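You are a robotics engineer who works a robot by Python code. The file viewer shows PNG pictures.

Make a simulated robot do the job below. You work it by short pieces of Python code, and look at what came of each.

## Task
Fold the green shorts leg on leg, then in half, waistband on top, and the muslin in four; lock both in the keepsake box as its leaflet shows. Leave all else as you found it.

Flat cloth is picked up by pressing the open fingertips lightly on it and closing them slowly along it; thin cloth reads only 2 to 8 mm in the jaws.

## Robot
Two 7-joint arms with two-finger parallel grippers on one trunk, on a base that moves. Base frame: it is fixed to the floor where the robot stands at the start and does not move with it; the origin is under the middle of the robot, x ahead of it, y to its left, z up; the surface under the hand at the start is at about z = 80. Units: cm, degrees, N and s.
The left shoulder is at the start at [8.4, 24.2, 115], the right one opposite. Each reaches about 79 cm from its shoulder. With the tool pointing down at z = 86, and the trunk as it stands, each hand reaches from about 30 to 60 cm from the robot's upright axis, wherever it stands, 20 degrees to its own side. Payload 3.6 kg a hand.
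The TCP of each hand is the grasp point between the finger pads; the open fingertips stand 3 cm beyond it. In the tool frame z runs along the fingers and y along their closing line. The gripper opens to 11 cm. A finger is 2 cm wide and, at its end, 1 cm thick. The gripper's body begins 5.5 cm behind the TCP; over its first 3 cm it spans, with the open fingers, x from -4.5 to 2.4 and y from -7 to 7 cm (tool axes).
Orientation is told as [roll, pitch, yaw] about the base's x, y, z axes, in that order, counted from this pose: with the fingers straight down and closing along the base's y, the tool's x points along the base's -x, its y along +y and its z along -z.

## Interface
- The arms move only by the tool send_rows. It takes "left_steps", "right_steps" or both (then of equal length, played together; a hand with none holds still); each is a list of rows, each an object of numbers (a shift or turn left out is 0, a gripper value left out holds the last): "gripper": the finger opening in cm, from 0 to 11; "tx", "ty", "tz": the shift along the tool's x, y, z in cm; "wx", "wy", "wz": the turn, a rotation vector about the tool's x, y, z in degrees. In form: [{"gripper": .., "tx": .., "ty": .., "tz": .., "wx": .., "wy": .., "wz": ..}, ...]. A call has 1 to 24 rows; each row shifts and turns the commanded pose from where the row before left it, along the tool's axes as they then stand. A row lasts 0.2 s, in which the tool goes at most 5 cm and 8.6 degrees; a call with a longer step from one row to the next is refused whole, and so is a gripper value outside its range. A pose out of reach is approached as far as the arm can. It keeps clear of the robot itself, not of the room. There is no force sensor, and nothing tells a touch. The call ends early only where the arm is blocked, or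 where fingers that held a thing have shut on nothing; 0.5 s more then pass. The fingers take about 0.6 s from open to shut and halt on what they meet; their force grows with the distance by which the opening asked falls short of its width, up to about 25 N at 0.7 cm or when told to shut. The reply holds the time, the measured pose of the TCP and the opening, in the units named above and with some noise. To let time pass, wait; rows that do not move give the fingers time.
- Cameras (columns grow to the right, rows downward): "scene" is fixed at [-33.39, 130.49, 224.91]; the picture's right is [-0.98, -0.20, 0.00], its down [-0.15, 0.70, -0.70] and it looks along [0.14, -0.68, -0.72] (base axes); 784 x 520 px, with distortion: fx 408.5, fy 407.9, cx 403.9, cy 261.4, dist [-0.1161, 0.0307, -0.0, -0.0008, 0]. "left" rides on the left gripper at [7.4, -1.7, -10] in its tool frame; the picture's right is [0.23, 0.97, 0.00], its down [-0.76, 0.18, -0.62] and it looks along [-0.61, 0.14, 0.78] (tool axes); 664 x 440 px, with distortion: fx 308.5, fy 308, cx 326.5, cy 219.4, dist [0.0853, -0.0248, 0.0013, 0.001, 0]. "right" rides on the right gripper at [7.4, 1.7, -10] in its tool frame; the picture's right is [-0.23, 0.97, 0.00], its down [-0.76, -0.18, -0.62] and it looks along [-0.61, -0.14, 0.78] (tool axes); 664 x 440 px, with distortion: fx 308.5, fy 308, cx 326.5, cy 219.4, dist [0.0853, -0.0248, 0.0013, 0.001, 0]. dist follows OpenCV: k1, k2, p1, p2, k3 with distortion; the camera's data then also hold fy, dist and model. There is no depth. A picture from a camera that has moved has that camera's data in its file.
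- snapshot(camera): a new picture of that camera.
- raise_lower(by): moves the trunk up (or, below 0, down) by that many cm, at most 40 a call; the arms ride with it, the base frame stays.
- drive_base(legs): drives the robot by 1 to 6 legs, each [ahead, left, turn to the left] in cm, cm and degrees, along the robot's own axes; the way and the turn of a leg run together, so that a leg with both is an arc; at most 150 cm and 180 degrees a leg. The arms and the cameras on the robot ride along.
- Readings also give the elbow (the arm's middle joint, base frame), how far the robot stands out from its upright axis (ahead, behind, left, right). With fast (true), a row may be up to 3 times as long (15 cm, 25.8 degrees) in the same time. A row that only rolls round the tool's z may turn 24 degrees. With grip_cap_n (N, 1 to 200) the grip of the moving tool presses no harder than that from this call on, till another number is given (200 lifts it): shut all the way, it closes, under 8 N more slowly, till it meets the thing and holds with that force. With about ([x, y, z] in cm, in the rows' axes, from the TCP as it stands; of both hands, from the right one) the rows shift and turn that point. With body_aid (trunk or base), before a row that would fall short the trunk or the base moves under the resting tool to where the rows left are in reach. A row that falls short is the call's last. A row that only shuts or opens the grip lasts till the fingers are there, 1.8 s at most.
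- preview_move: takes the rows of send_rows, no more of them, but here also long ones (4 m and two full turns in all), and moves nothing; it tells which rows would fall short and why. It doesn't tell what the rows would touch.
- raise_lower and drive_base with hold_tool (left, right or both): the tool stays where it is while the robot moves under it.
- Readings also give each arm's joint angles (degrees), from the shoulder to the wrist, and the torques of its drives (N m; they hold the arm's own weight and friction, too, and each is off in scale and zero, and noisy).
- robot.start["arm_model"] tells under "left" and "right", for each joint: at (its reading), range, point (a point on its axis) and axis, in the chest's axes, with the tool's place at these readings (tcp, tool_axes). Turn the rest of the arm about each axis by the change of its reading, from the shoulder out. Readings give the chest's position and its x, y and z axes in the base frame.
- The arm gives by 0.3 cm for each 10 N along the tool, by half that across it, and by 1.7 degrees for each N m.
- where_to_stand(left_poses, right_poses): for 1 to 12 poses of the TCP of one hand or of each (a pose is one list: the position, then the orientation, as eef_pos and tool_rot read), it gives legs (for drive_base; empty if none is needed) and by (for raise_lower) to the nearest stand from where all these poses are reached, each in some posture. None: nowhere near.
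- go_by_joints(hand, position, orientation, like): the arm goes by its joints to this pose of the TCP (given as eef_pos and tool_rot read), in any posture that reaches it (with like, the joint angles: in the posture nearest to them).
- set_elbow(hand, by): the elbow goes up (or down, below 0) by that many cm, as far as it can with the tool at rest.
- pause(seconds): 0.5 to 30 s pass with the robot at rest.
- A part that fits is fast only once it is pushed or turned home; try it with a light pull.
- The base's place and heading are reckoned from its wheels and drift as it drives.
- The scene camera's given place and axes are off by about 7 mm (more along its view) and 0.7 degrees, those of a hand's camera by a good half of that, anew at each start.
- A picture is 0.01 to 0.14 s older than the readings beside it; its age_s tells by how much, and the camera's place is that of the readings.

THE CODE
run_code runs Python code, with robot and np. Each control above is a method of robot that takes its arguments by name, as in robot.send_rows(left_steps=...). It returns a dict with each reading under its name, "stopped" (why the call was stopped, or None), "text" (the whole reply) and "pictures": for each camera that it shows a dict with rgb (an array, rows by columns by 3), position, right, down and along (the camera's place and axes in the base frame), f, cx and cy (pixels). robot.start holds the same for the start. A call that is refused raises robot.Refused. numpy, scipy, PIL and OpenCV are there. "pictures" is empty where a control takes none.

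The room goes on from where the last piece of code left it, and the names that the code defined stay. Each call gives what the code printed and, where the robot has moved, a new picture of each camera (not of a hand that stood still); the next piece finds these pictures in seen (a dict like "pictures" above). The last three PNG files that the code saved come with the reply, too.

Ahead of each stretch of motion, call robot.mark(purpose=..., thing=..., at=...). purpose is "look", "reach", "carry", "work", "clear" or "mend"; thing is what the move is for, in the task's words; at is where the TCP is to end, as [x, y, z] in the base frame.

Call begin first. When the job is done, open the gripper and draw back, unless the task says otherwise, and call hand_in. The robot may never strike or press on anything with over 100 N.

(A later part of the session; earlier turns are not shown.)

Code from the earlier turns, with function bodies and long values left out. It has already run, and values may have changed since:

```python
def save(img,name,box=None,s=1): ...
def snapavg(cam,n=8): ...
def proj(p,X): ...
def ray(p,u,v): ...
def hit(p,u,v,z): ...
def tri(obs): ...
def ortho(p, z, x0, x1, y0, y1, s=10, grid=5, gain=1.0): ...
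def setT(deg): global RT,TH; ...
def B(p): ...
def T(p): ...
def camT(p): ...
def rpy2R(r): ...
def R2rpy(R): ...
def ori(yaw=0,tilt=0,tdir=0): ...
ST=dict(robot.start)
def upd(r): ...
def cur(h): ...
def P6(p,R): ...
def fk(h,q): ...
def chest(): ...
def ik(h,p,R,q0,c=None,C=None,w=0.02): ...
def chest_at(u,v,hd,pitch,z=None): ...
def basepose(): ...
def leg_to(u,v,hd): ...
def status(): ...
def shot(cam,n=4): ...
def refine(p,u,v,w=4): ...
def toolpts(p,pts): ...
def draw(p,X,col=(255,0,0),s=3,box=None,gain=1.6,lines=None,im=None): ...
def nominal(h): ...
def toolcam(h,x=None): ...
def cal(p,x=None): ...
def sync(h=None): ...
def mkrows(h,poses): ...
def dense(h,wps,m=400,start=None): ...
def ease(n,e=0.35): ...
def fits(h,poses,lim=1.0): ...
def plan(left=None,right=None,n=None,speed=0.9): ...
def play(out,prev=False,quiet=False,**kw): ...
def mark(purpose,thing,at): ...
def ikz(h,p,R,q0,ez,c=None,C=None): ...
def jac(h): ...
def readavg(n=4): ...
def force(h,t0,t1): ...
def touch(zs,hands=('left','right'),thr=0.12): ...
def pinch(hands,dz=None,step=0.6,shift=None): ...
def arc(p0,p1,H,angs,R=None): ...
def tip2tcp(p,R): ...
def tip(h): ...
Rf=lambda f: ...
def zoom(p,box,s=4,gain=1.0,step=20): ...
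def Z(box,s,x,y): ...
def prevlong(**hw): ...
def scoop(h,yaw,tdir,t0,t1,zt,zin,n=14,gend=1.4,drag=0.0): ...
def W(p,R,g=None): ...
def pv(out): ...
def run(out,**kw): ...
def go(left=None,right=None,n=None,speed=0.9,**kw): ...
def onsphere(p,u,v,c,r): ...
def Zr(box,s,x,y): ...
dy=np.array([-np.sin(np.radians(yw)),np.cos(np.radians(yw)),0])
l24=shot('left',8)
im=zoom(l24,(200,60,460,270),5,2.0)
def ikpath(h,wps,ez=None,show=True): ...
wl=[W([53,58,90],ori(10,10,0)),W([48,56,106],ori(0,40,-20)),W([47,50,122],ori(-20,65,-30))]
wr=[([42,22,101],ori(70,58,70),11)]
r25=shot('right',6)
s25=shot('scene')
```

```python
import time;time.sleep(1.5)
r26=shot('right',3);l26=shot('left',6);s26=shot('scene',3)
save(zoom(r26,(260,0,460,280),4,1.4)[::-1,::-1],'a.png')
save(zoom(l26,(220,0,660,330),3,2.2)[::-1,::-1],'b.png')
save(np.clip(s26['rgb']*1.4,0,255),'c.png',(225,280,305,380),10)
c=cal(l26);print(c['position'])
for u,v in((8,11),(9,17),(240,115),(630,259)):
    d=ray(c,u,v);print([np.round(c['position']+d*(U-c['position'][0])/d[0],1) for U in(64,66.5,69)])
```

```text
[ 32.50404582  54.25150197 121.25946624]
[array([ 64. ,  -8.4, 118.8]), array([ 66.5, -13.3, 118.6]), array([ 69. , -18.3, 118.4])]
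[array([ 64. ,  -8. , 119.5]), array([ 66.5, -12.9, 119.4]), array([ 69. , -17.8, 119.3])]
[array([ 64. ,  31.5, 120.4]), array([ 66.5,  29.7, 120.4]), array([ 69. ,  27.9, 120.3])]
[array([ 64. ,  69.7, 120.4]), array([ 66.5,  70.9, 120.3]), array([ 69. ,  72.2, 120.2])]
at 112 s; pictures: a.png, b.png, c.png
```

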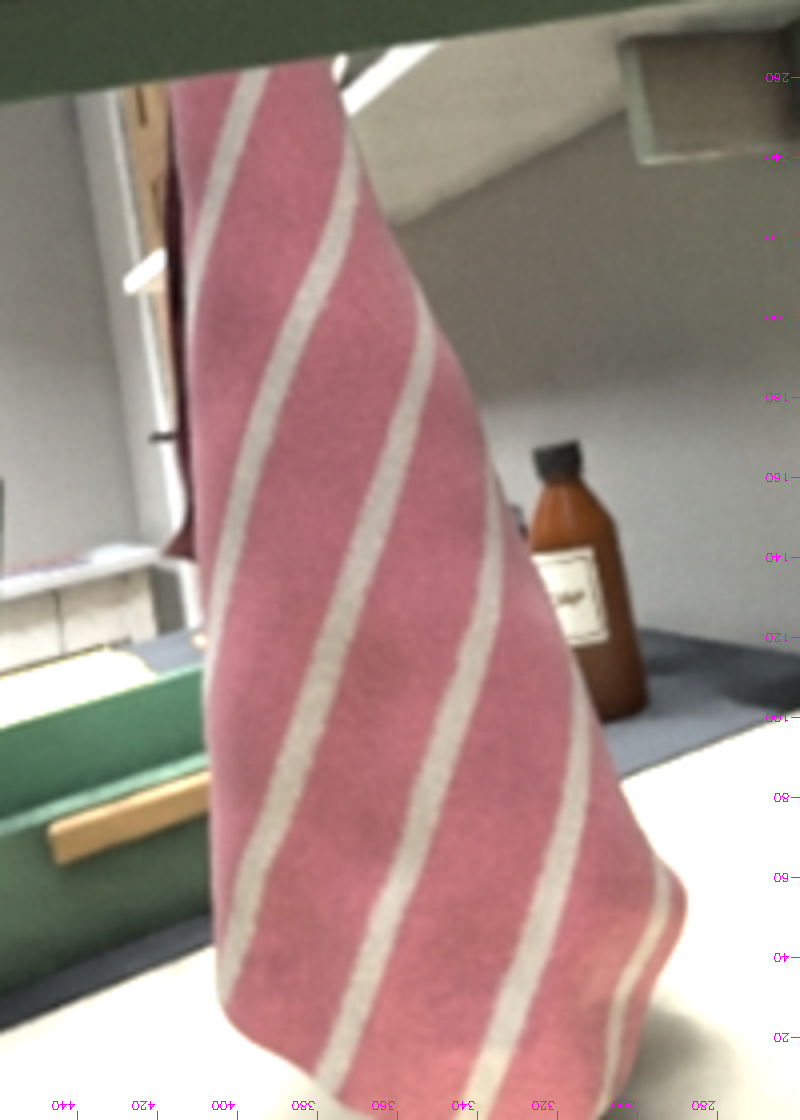

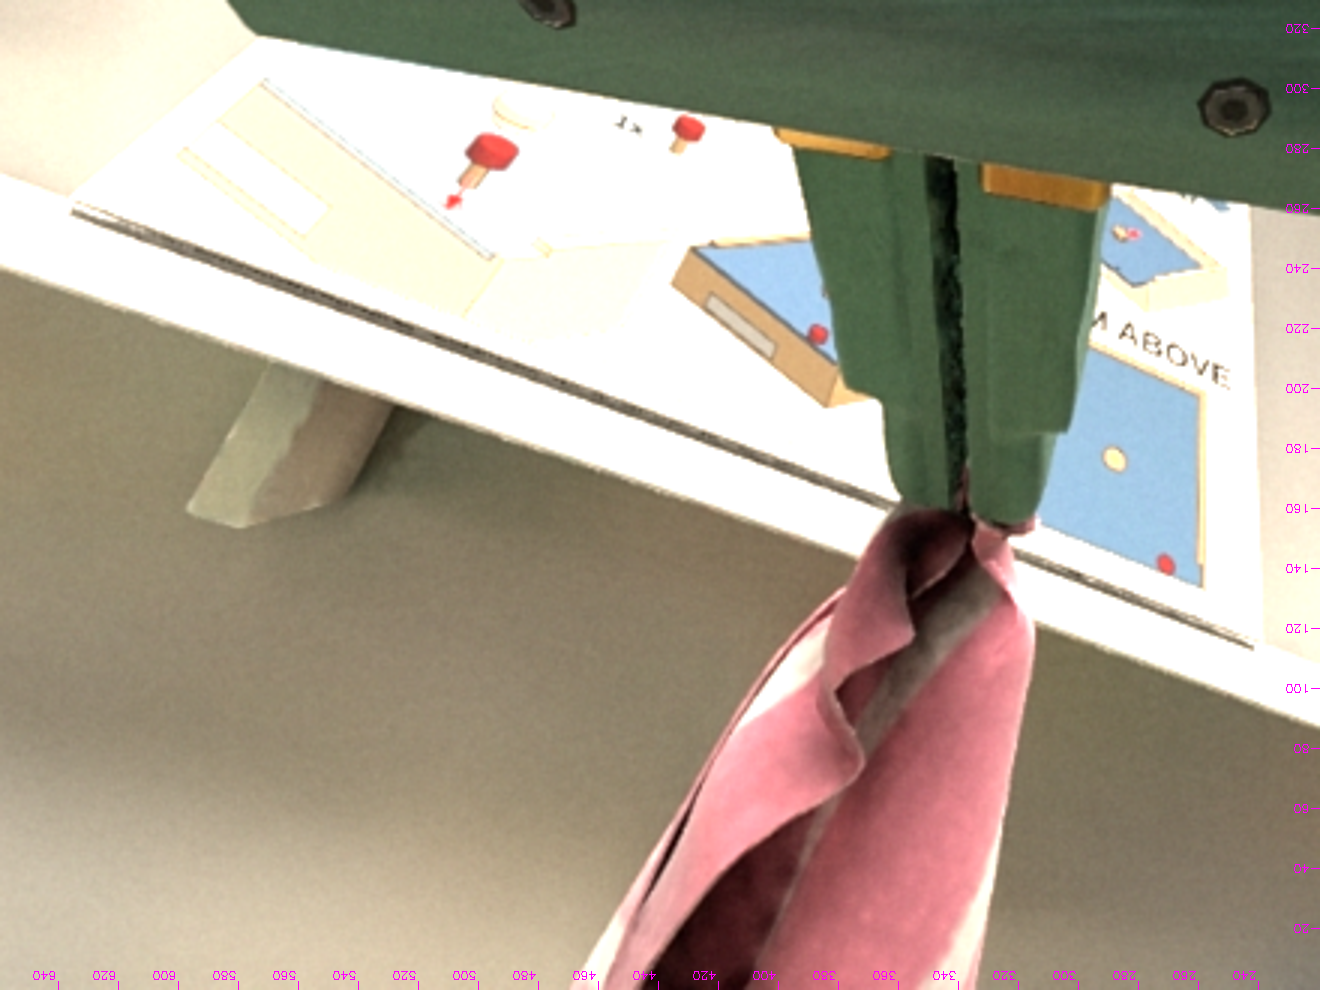

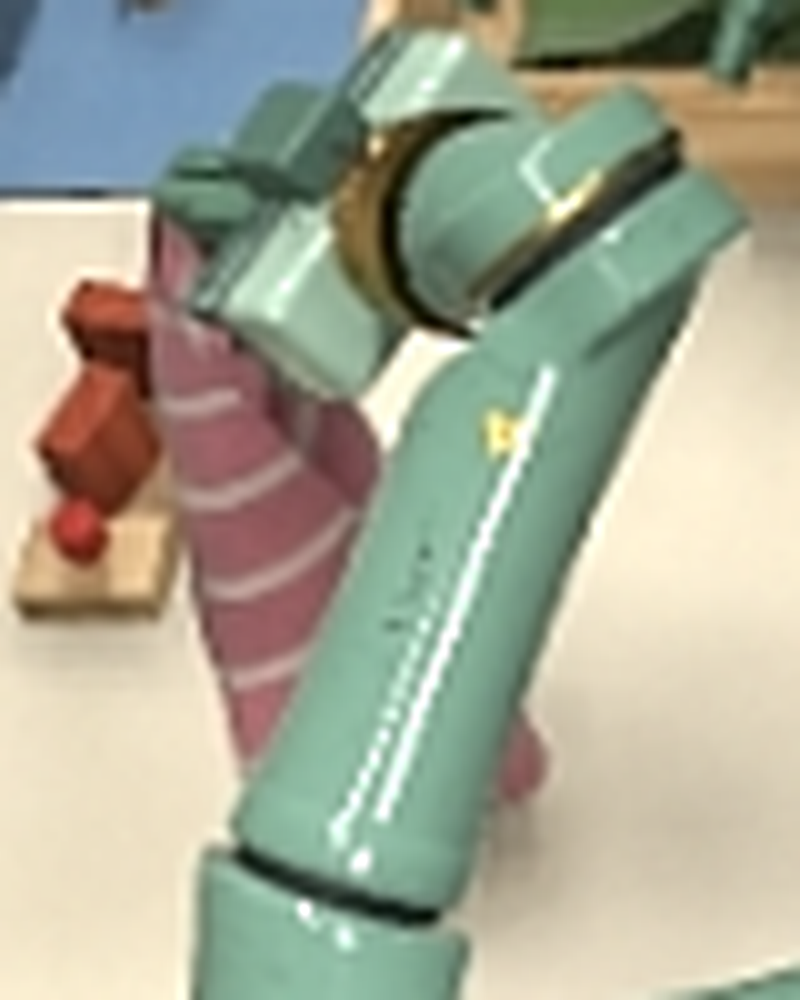

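```python
def nearvert(p,u,v,xy):
    d=ray(p,u,v);t=((np.array(xy)-p['position'][:2])@d[:2])/(d[:2]@d[:2]);return np.round(p['position']+t*d,1)
print('bottom',nearvert(s26,277,359.5,[47,50]),'tip',np.round(tip('left'),1),nearvert(s26,241,299,[47,50]))
print('corner',nearvert(cal(r26),418,141,[45,54]),'left-bottom',nearvert(cal(r26),404,28,[45,48]),'right',nearvert(cal(r26),288,53,[53,48]))
for hd in(35,50):
    wl=[W([52,55,122],ori(hd+5,62,hd))];ikpath('left',wl);print(pv(plan(left=wl)))
```

```text
bottom [45.9 49.4 82. ] tip [ 47.  50. 122.] [ 48.3  50.8 122.4]
corner [44.3 54.1 96.9] left-bottom [43.1 48.3 85.6] right [56.3 46.1 83.9]
left [ 50.  53. 123.] [ 161.   12. -107.   98.  137. -137.  163.] 0.0 elb [ 28.  72. 133.] wr [ 36.  44. 132.]
True
left [ 50.  53. 123.] [ 165.    1. -119.   86.  149. -138.  168.] 0.0 elb [ 26.  66. 134.] wr [ 40.  40. 132.]
True
at 112 s; pictures: scene
```

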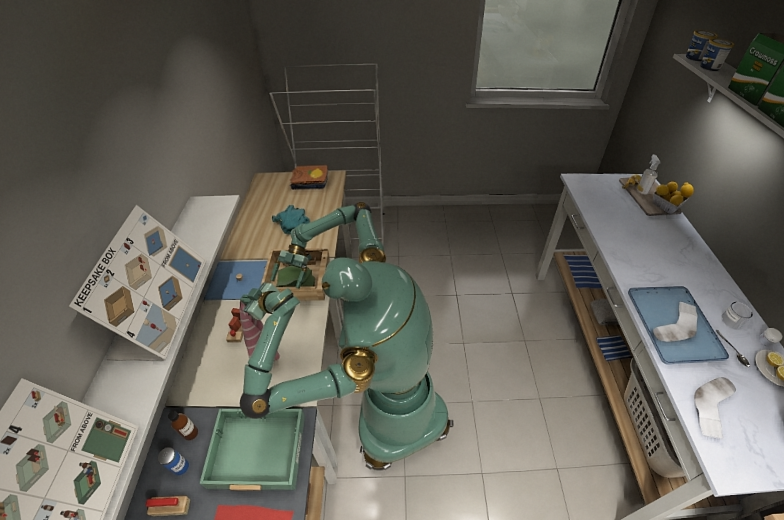

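```python
wl=[W([52,54,123],ori(48,64,45))]
mark('work','muslin',wl[-1][0])
go(left=wl,speed=0.6);r=upd(robot.pause(seconds=1.5));status()
r27=shot('right',2);l27=shot('left',2);s27=shot('scene',3)
save(zoom(r27,(240,0,460,280),4,1.4)[::-1,::-1],'a.png')
save(np.clip(s27['rgb']*1.4,0,255),'c.png',(205,280,305,390),9)
```

```text
rows 17 err {'left': [-0.06, -0.2, -0.01]} w {'left': 0.17}
left [ 50.02  51.87 124.31] [ -6.2 -64.   51.7] w 0.17 q [166, 2, -116, 88, 145, -136, 163] elb [ 26.  66. 135.]
right [ 41.91  22.01 100.99] [ -0.3 -58.2  70. ] w 10.89 q [113, 80, -93, 125, 143, -52, -29] elb [ 13. -10. 109.]
t 117.2 base [-3.04 46.03 -3.8 ] chest [  6.5  45.1 108.3] pitch 14.8 [-19.6, 56.7] stopped: None
at 119 s; pictures: scene, left, a.png, c.png
```

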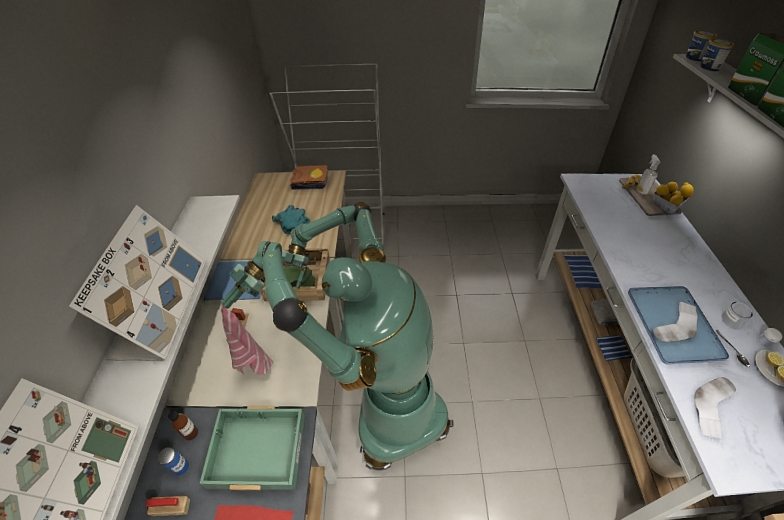

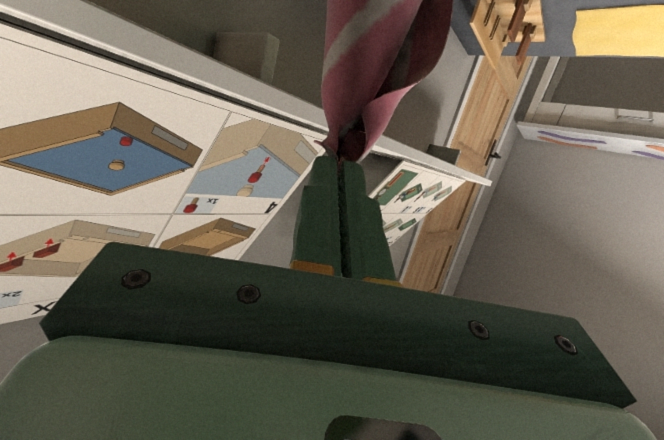

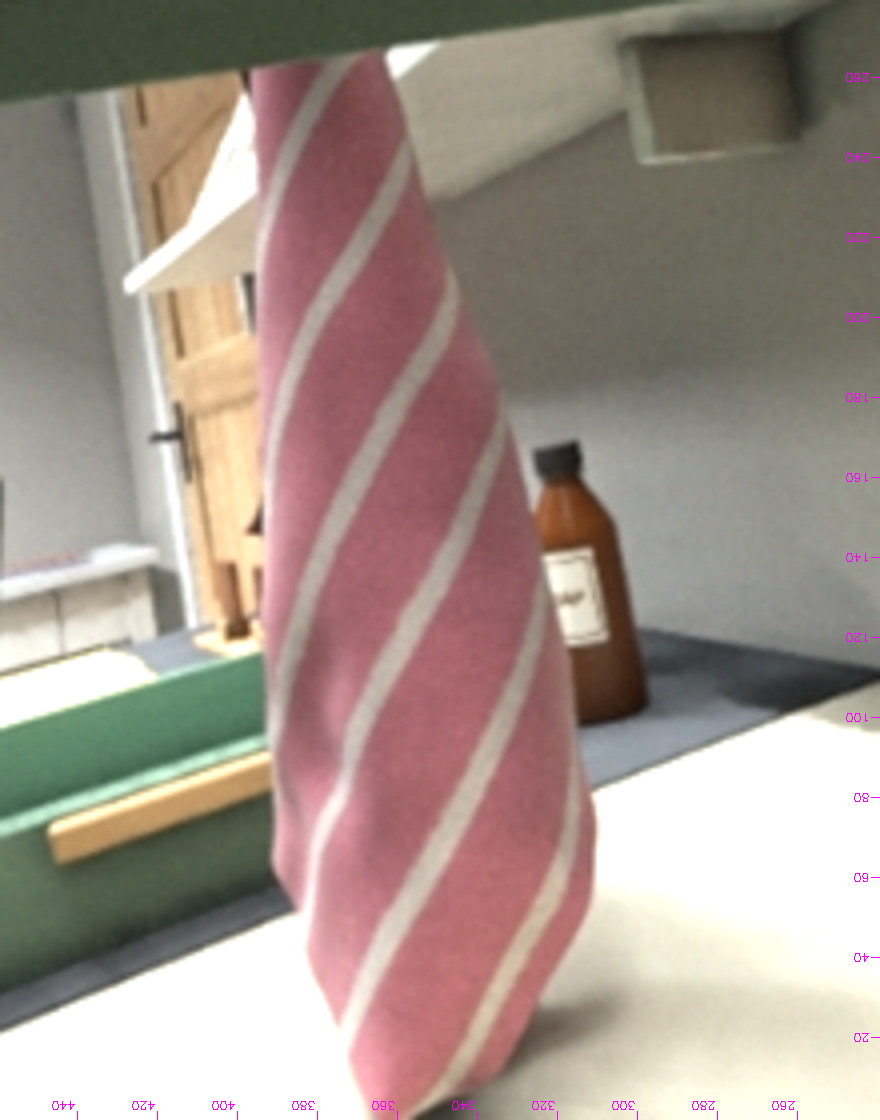

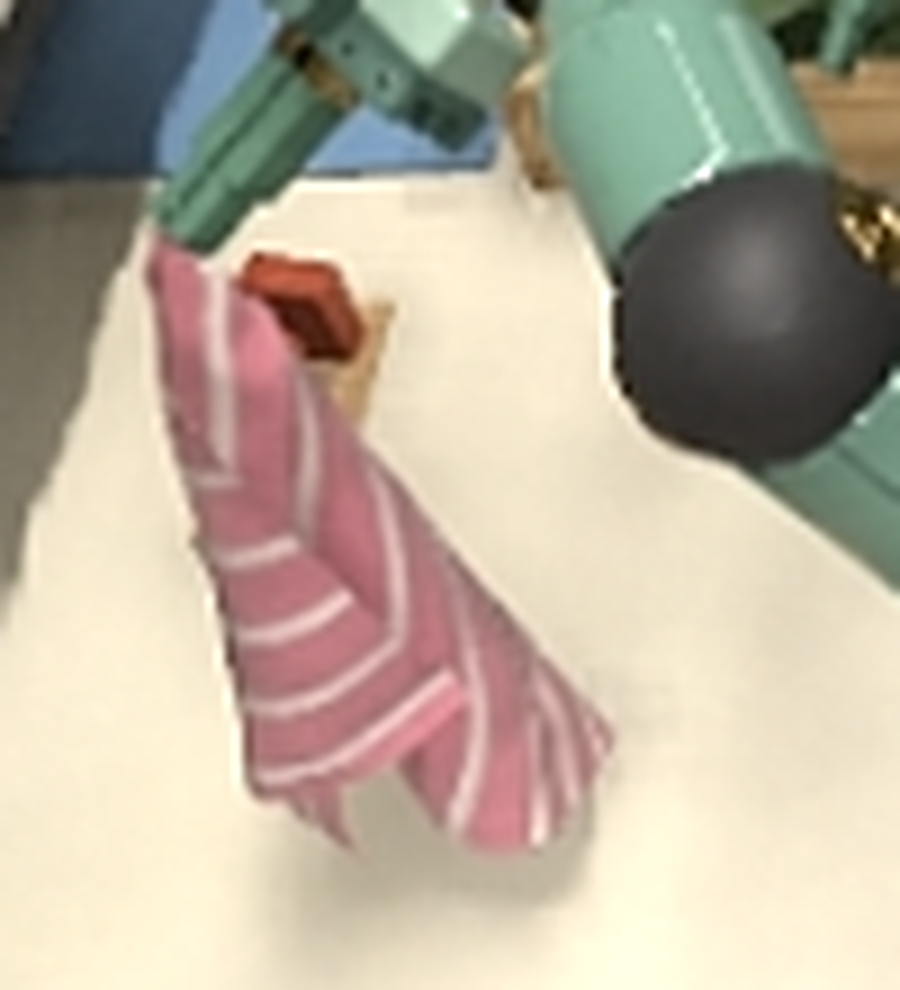

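```python
l27=shot('left',8)
a=zoom(l27,(290,0,480,190),5,2.2)[::-1,::-1]
b=zoom(l26,(290,0,480,190),5,2.2)[::-1,::-1]
save(a,'a.png');save(b,'b.png')
X,e=tri([(cal(r27),397.5,146.5),(s27,256.3,357.3)]);print(np.round(X,1),e)
save(zoom(l27,(0,80,330,330),4,1.2)[::-1,::-1],'c.png')
```

```text
[48.2 57.4 96.8] [array([-2. ,  1.6]), array([0.9, 0.4])]
at 119 s; pictures: a.png, b.png, c.png
```

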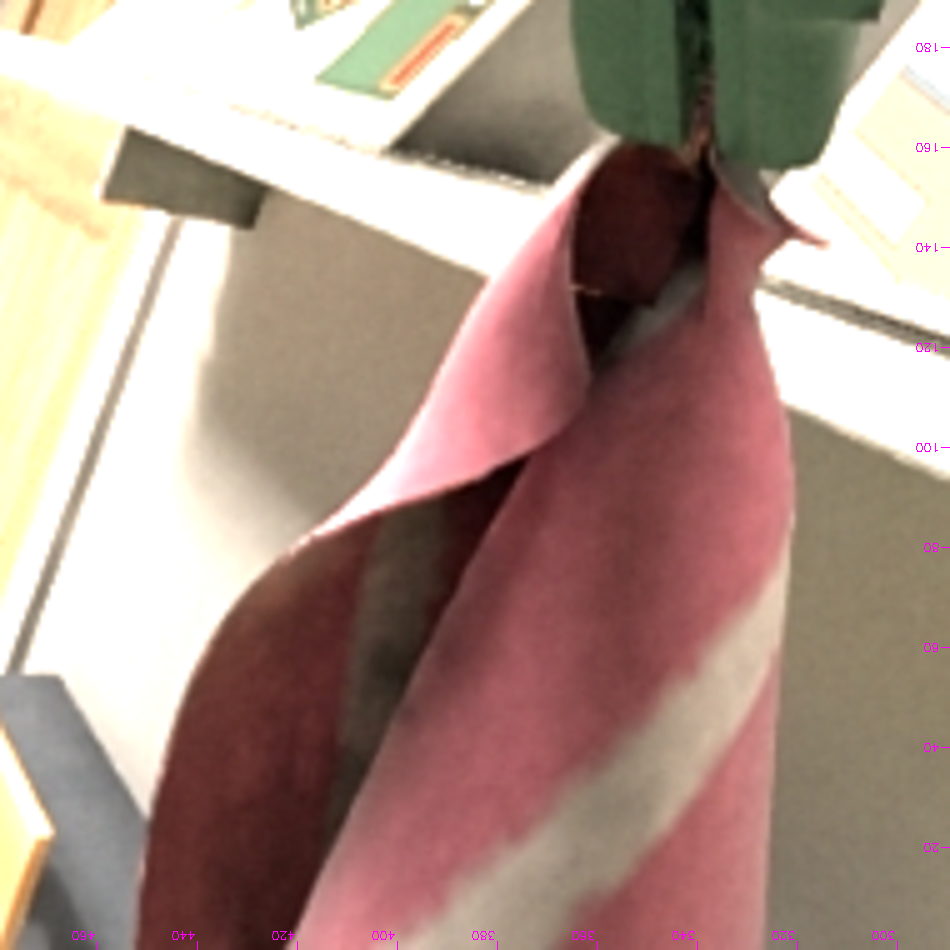

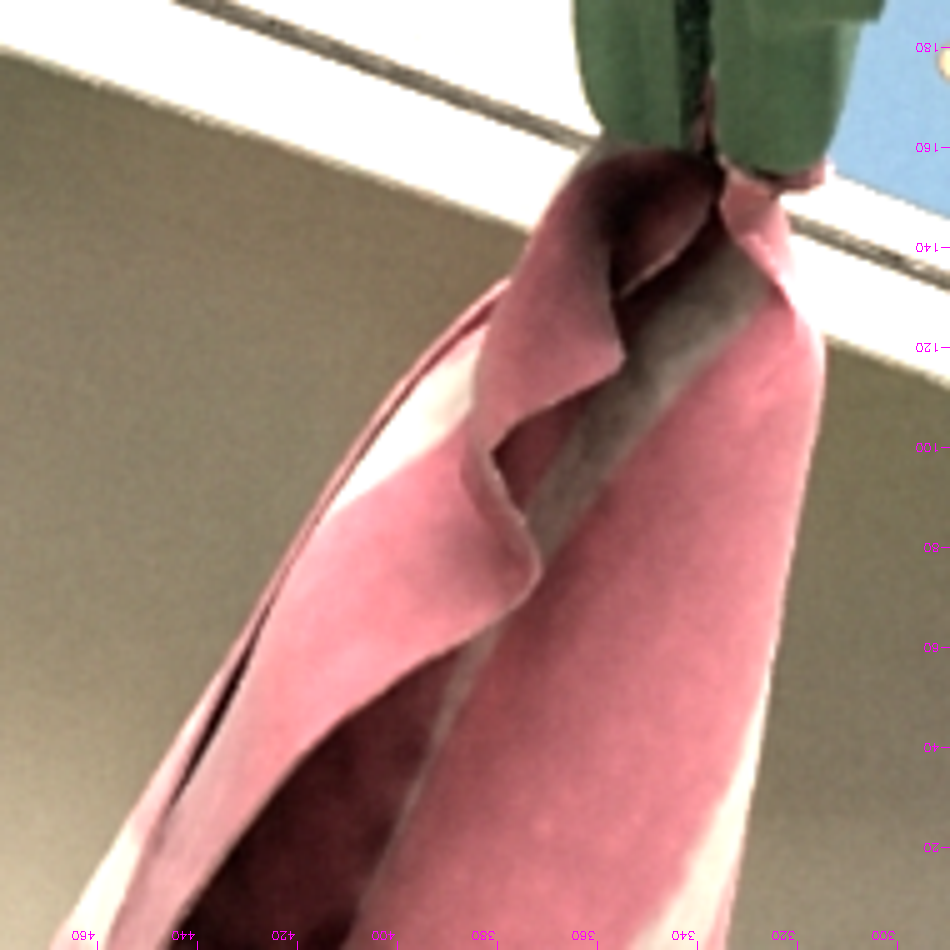

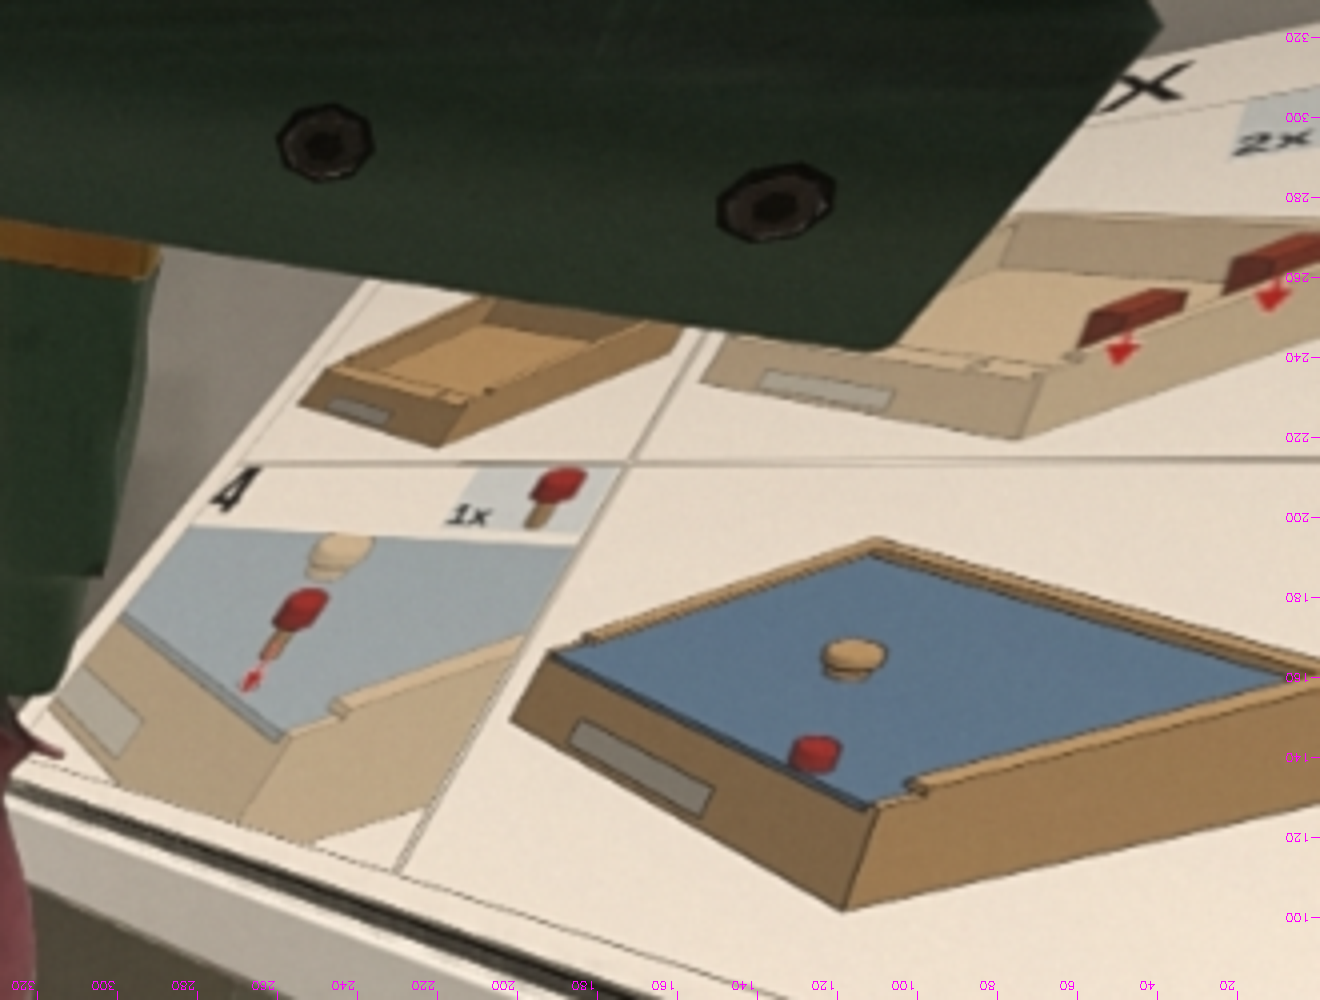

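```python
print('low corner ray',[np.round(hit(s27,244,374,z),1) for z in(84,88,92,96)])
wl=[W([51,53,123],ori(-25,62,-5)),W([50,50,123],ori(-100,60,-45))]
ikpath('left',wl)
mark('work','muslin',wl[-1][0])
go(left=wl,speed=0.85);r=upd(robot.pause(seconds=1.5));status()
r28=shot('right',2);l28=shot('left',2);s28=shot('scene',3)
save(zoom(r28,(240,0,460,280),4,1.4)[::-1,::-1],'a.png')
save(np.clip(s28['rgb']*1.4,0,255),'c.png',(205,280,305,390),9)
```

```text
low corner ray [array([57., 57., 84.]), array([55.3, 59.2, 88. ]), array([53.6, 61.4, 92. ]), array([51.9, 63.6, 96. ])]
left [ 48.  53. 124.] [ 144.   34.  -80.  117.  112. -117.   99.] 0.0 elb [ 32.  83. 126.] wr [ 32.  55. 133.]
left [ 48.  52. 124.] [ 116.   39.  -47.  114.  113. -100.   13.] 0.0 elb [ 36.  85. 115.] wr [ 37.  63. 134.]
rows 22 err {'left': [-0.0, -0.21, -0.04]} w {'left': 0.17}
left [ 48.15  51.64 124.45] [  54.7  -29.6 -115.6] w 0.17 q [112, 35, -42, 114, 114, -108, 16] elb [ 38.  83. 113.]
right [ 41.87  21.96 100.94] [ -0.3 -58.2  70. ] w 10.89 q [113, 80, -93, 125, 143, -52, -29] elb [ 13. -10. 109.]
t 125.2 base [-3.04 46.03 -3.8 ] chest [  6.5  45.1 108.2] pitch 14.9 [-19.6, 56.7] stopped: None
at 126 s; pictures: scene, left, a.png, c.png
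```

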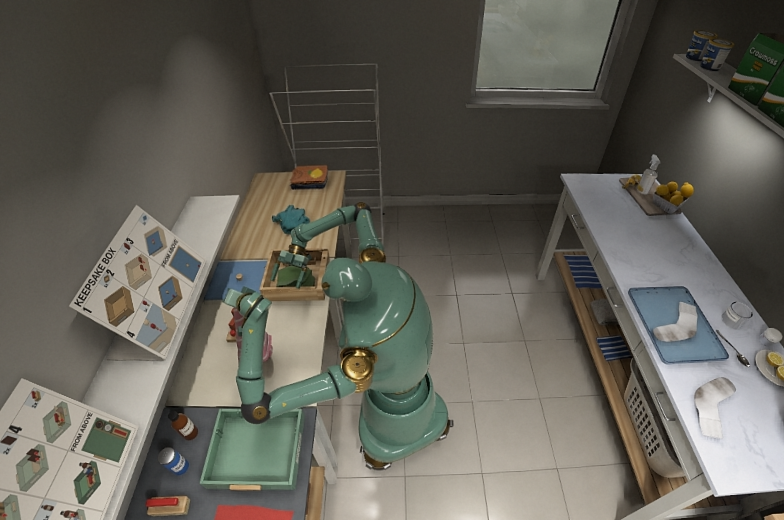

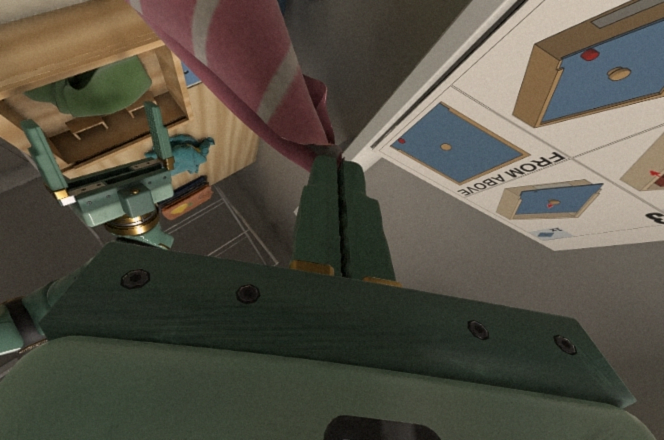

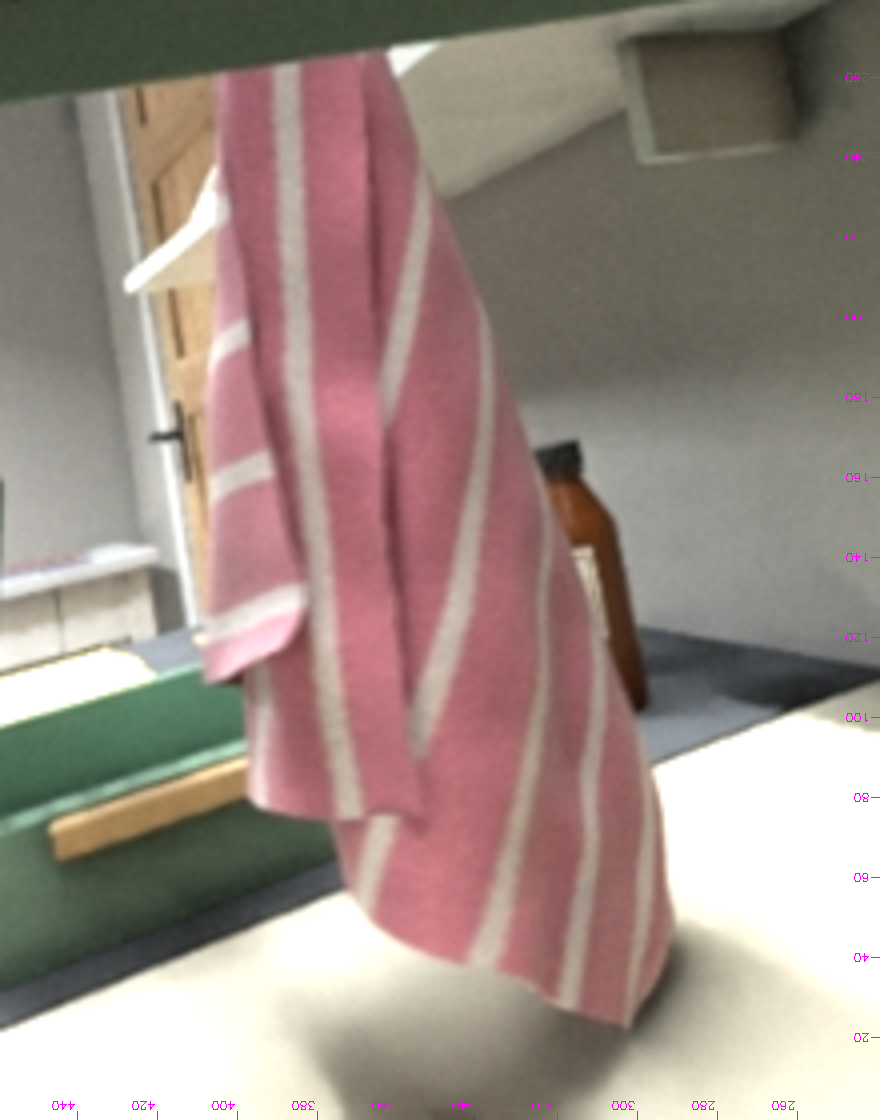

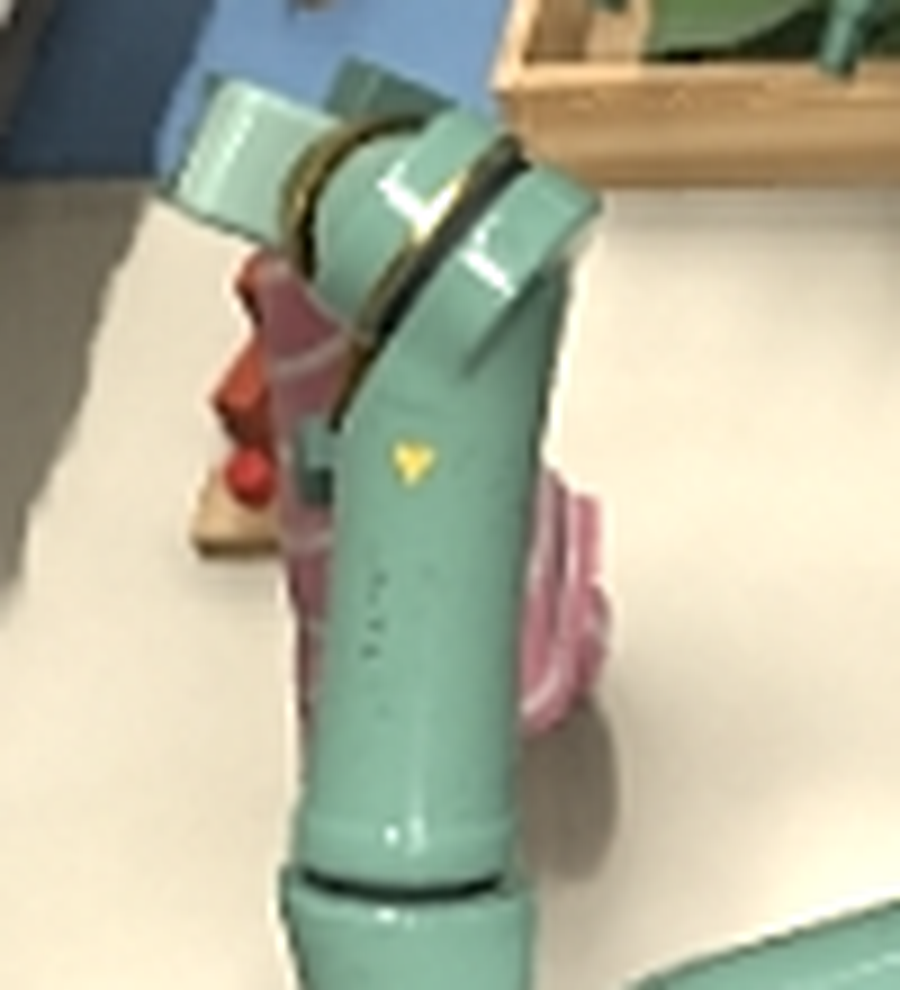

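```python
c28=cal(r28);bx=(240,0,460,280)
C4px=Zr(bx,4,422,818)
print(*tri([(c28,*C4px),(s28,270.8,334.5)]))
print([nearvert(c28,*C4px,xy) for xy in([48,45],[50,50])])
wr=[([52,31,97],ori(100,62,100),6)]
ikpath('right',wr)
mark('reach','muslin',[49,44,93])
go(right=wr,speed=0.8);status()
r29=shot('right',3)
save(zoom(r29,(200,0,500,280),4,1.4)[::-1,::-1],'a.png')
```

```text
[47.59862407 42.76509403 89.97680699] [array([-1.2,  1.1]), array([0.3, 0.1])]
[array([48.2, 44.9, 89.2]), array([50. , 50. , 87.5])]
right [52 31 97] [ 93.  42. -74.  84. 162. -84. -47.] 0.0 elb [ 30.   0. 103.] wr [ 55.  14. 106.]
rows 6 err {'right': [-0.07, -0.02, 0.03]} w {'right': 5.99}
left [ 48.15  51.65 124.47] [  54.7  -29.6 -115.6] w 0.17 q [112, 35, -42, 114, 114, -108, 16] elb [ 37.  83. 113.]
right [51.93 30.98 97.03] [-1.000e-01 -6.250e+01  1.001e+02] w 5.99 q [94, 43, -76, 84, 164, -83, -49] elb [ 30.   0. 104.]
t 127.4 base [-3.04 46.03 -3.8 ] chest [  6.5  45.1 108.3] pitch 14.8 [-19.6, 56.7] stopped: None
at 128 s; pictures: scene, right, a.png
```

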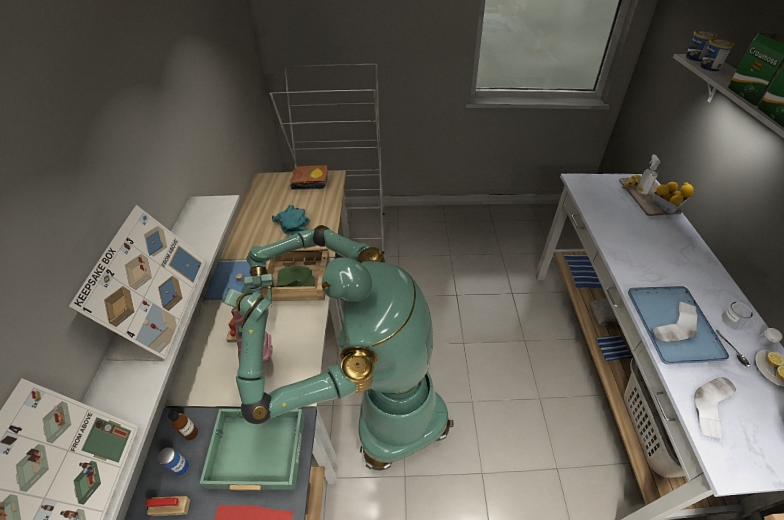

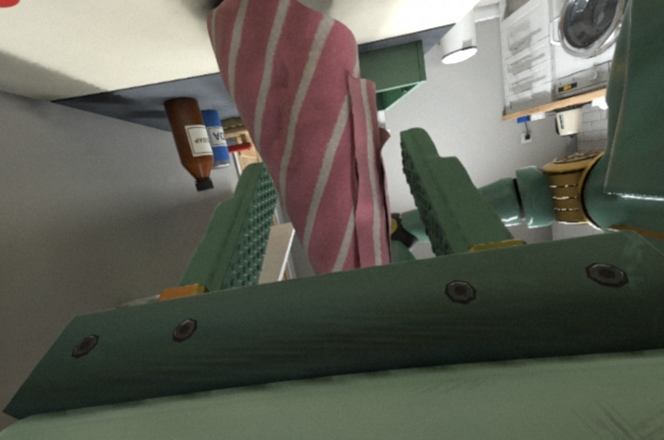

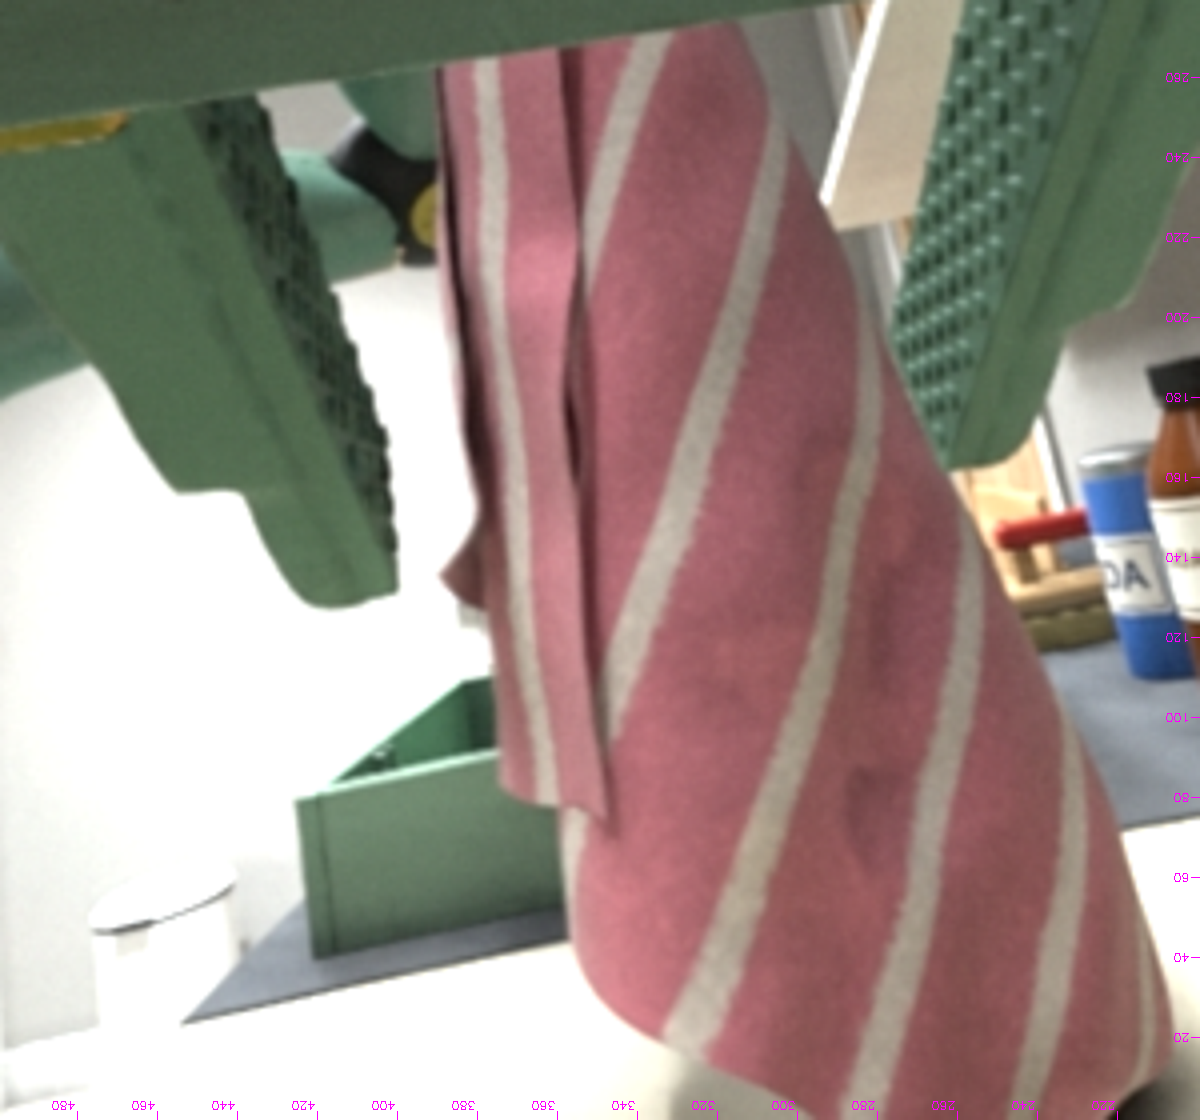

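```python
c29=cal(r29);by=(200,0,500,280)
for n,a,b in[('C4',(422,818),(608,824)),('stripe1 end',(349,818),(547,803)),('body stripe A end',(486,965),(688,1047)),('body B',(568,1008),(858,1118)),('E1 kink',(386,400),(577,243))]:
    X,e=tri([(c28,*Zr(bx,4,*a)),(c29,*Zr(by,4,*b))]);print(n,np.round(X,1),e)
# body stripe A as a line through two views
def planeof(p,a,b): 
    n=np.cross(ray(p,*a),ray(p,*b));return n/np.linalg.norm(n)
def onplane(p,uv,n,q):
    d=ray(p,*uv);return p['position']+d*((q-p['position'])@n)/(d@n)
n1=planeof(c29,Zr(by,4,688,1047),Zr(by,4,770,780))
print('A',[np.round(onplane(c28,Zr(bx,4,*a),n1,c29['position']),1) for a in((486,965),(515,850),(535,760))])
n1=planeof(c29,Zr(by,4,612,720),Zr(by,4,690,470))
print('prev stripe',[np.round(onplane(c28,Zr(bx,4,*a),n1,c29['position']),1) for a in((421,740),(445,660),(465,580))])
n1=planeof(c29,Zr(by,4,547,803),Zr(by,4,517,500))
print('stripe1',[np.round(onplane(c28,Zr(bx,4,*a),n1,c29['position']),1) for a in((349,818),(333,700),(318,560))])
n1=planeof(c29,Zr(by,4,608,824),Zr(by,4,577,520))
print('E1',[np.round(onplane(c28,Zr(bx,4,*a),n1,c29['position']),1) for a in((422,818),(406,700),(388,560))])
print(c28['position'],c29['position'])
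```

```text
C4 [48.1 44.7 89.3] [array([-0., -0.]), array([-0.,  0.])]
stripe1 end [46.7 46.4 89.5] [array([0. , 0.4]), array([ 0. , -0.5])]
body stripe A end [49.  44.1 85.5] [array([0.1, 0.4]), array([-0. , -0.6])]
body B [51.6 45.5 83.2] [array([0.5, 1.9]), array([-0.4, -3.2])]
E1 kink [ 49.5  45.4 100.5] [array([-0.4,  1.6]), array([ 0.3, -2.1])]
A [array([49. , 44. , 85.5]), array([50.3, 44.1, 87.9]), array([51.5, 44.4, 89.8])]
prev stripe [array([48.6, 45. , 91.1]), array([49.6, 44.9, 92.9]), array([50.7, 45. , 94.9])]
stripe1 [array([46.7, 46.4, 89.4]), array([46.8, 46.6, 92.4]), array([47.1, 46.7, 96.2])]
E1 [array([48.1, 44.7, 89.3]), array([48.3, 45. , 92.2]), array([48.6, 45.2, 95.9])]
[ 36.65501539  11.43744539 100.1742909 ] [52.71177962 19.34922311 95.39306451]
at 128 s; pictures: none, as the robot has not moved
```

```python
r29=shot('right',10);c29=cal(r29)
save(np.hstack([zoom(r28,(365,85,425,215),8,1.5,10)[::-1,::-1],zoom(r29,(355,95,415,225),8,1.7,10)[::-1,::-1]]),'a.png')
save(zoom(shot('left',8),(120,0,400,190),4,2.2)[::-1,::-1],'b.png')
for a in((300,640),(207,682),(305,598)):
    X,e=tri([(c28,*Zr(bx,4,*a)),(c29,*Zr(by,4,441,575))]);print(a,np.round(X,1),e)
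```

```text
(300, 640) [45.7 44.8 94.5] [array([ 0. , -0.7]), array([-0.1,  0.9])]
(207, 682) [44.2 49.5 93.8] [array([-0.4,  4.2]), array([ 0.7, -4.9])]
(305, 598) [45.8 44.6 95. ] [array([-0.1, -5.9]), array([-0.3,  7.7])]
at 128 s; pictures: a.png, b.png
```

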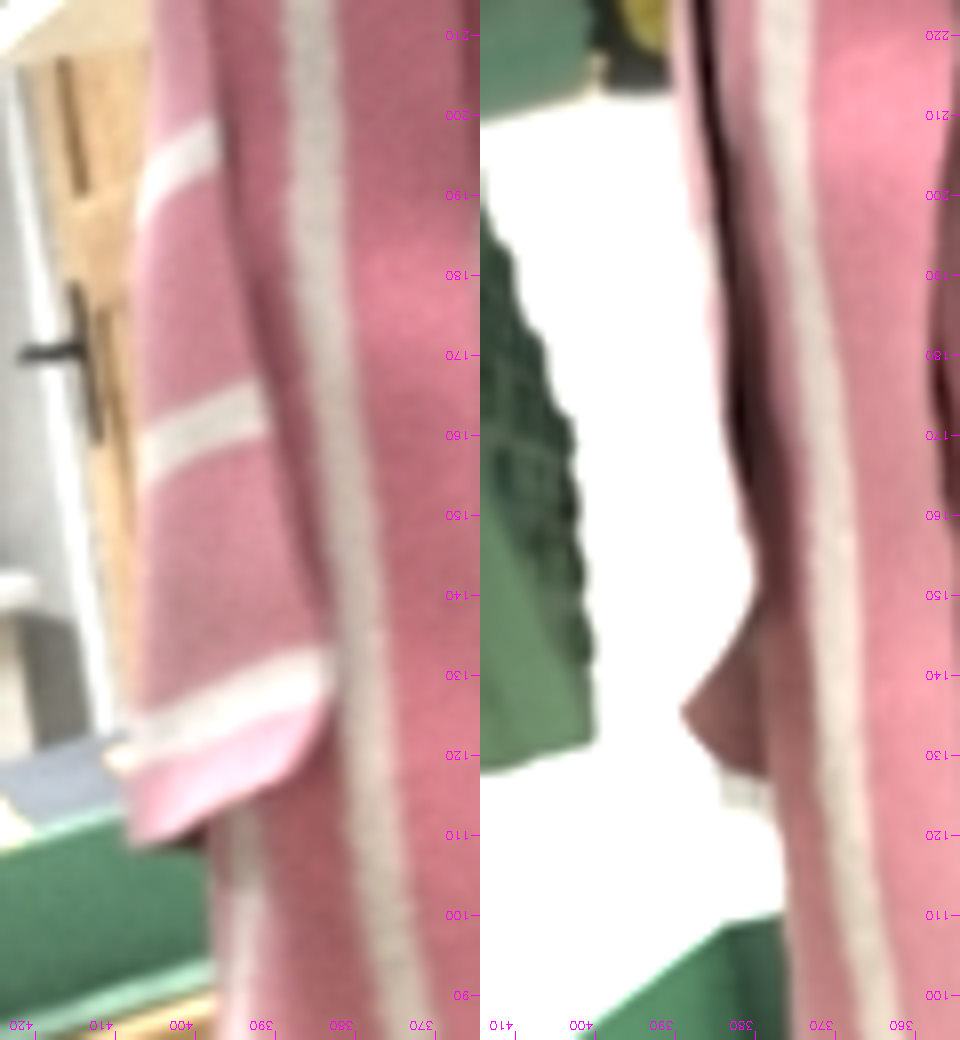

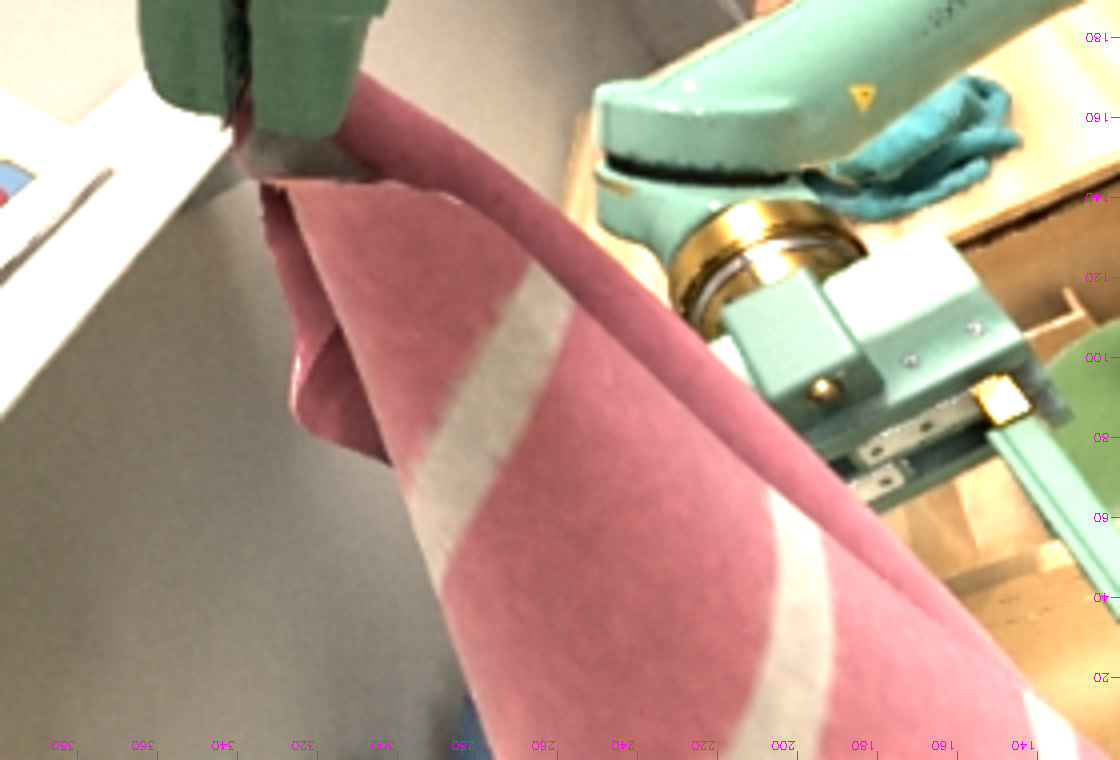

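```python
for hd in(107,103,100,95):
    Rr=ori(hd,62,hd);zt=Rr[:,2];tg=np.array([44.15,46.2,95.3])
    wr=[W(tg-5.5*zt,Rr,3.5)];print(hd);ikpath('right',wr+[W(tg,Rr)])
    if pv(plan(right=wr+[W(tg,Rr)])): break
mark('reach','muslin',W(tg,Rr)[0])
go(right=wr,speed=0.7);status()
r30=shot('right',8);c30=cal(r30)
save(zoom(r30,(260,20,440,260),5,1.6,10)[::-1,::-1],'a.png')
```

```text
107
right [46. 39. 99.] [ 97.  38. -78.  96. 159. -75. -43.] 0.0 elb [ 32.   2. 105.] wr [ 51.  23. 108.]
right [45. 44. 97.] [ 94.  33. -80.  98. 151. -66. -43.] 0.0 elb [ 33.   4. 103.] wr [ 50.  28. 106.]
rows 4 err {'right': [-0.07, -0.05, 0.06]} w {'right': 3.5}
left [ 48.16  51.65 124.44] [  54.7  -29.6 -115.6] w 0.17 q [112, 35, -42, 114, 114, -108, 16] elb [ 37.  83. 113.]
right [46.27 38.97 99.35] [  0.3 -62.  106.6] w 3.5 q [90, 37, -69, 96, 154, -80, -37] elb [ 31.   3. 102.]
t 129.1 base [-3.04 46.03 -3.8 ] chest [  6.5  45.1 108.3] pitch 14.9 [-19.6, 56.7] stopped: None
at 129 s; pictures: scene, right, a.png
```

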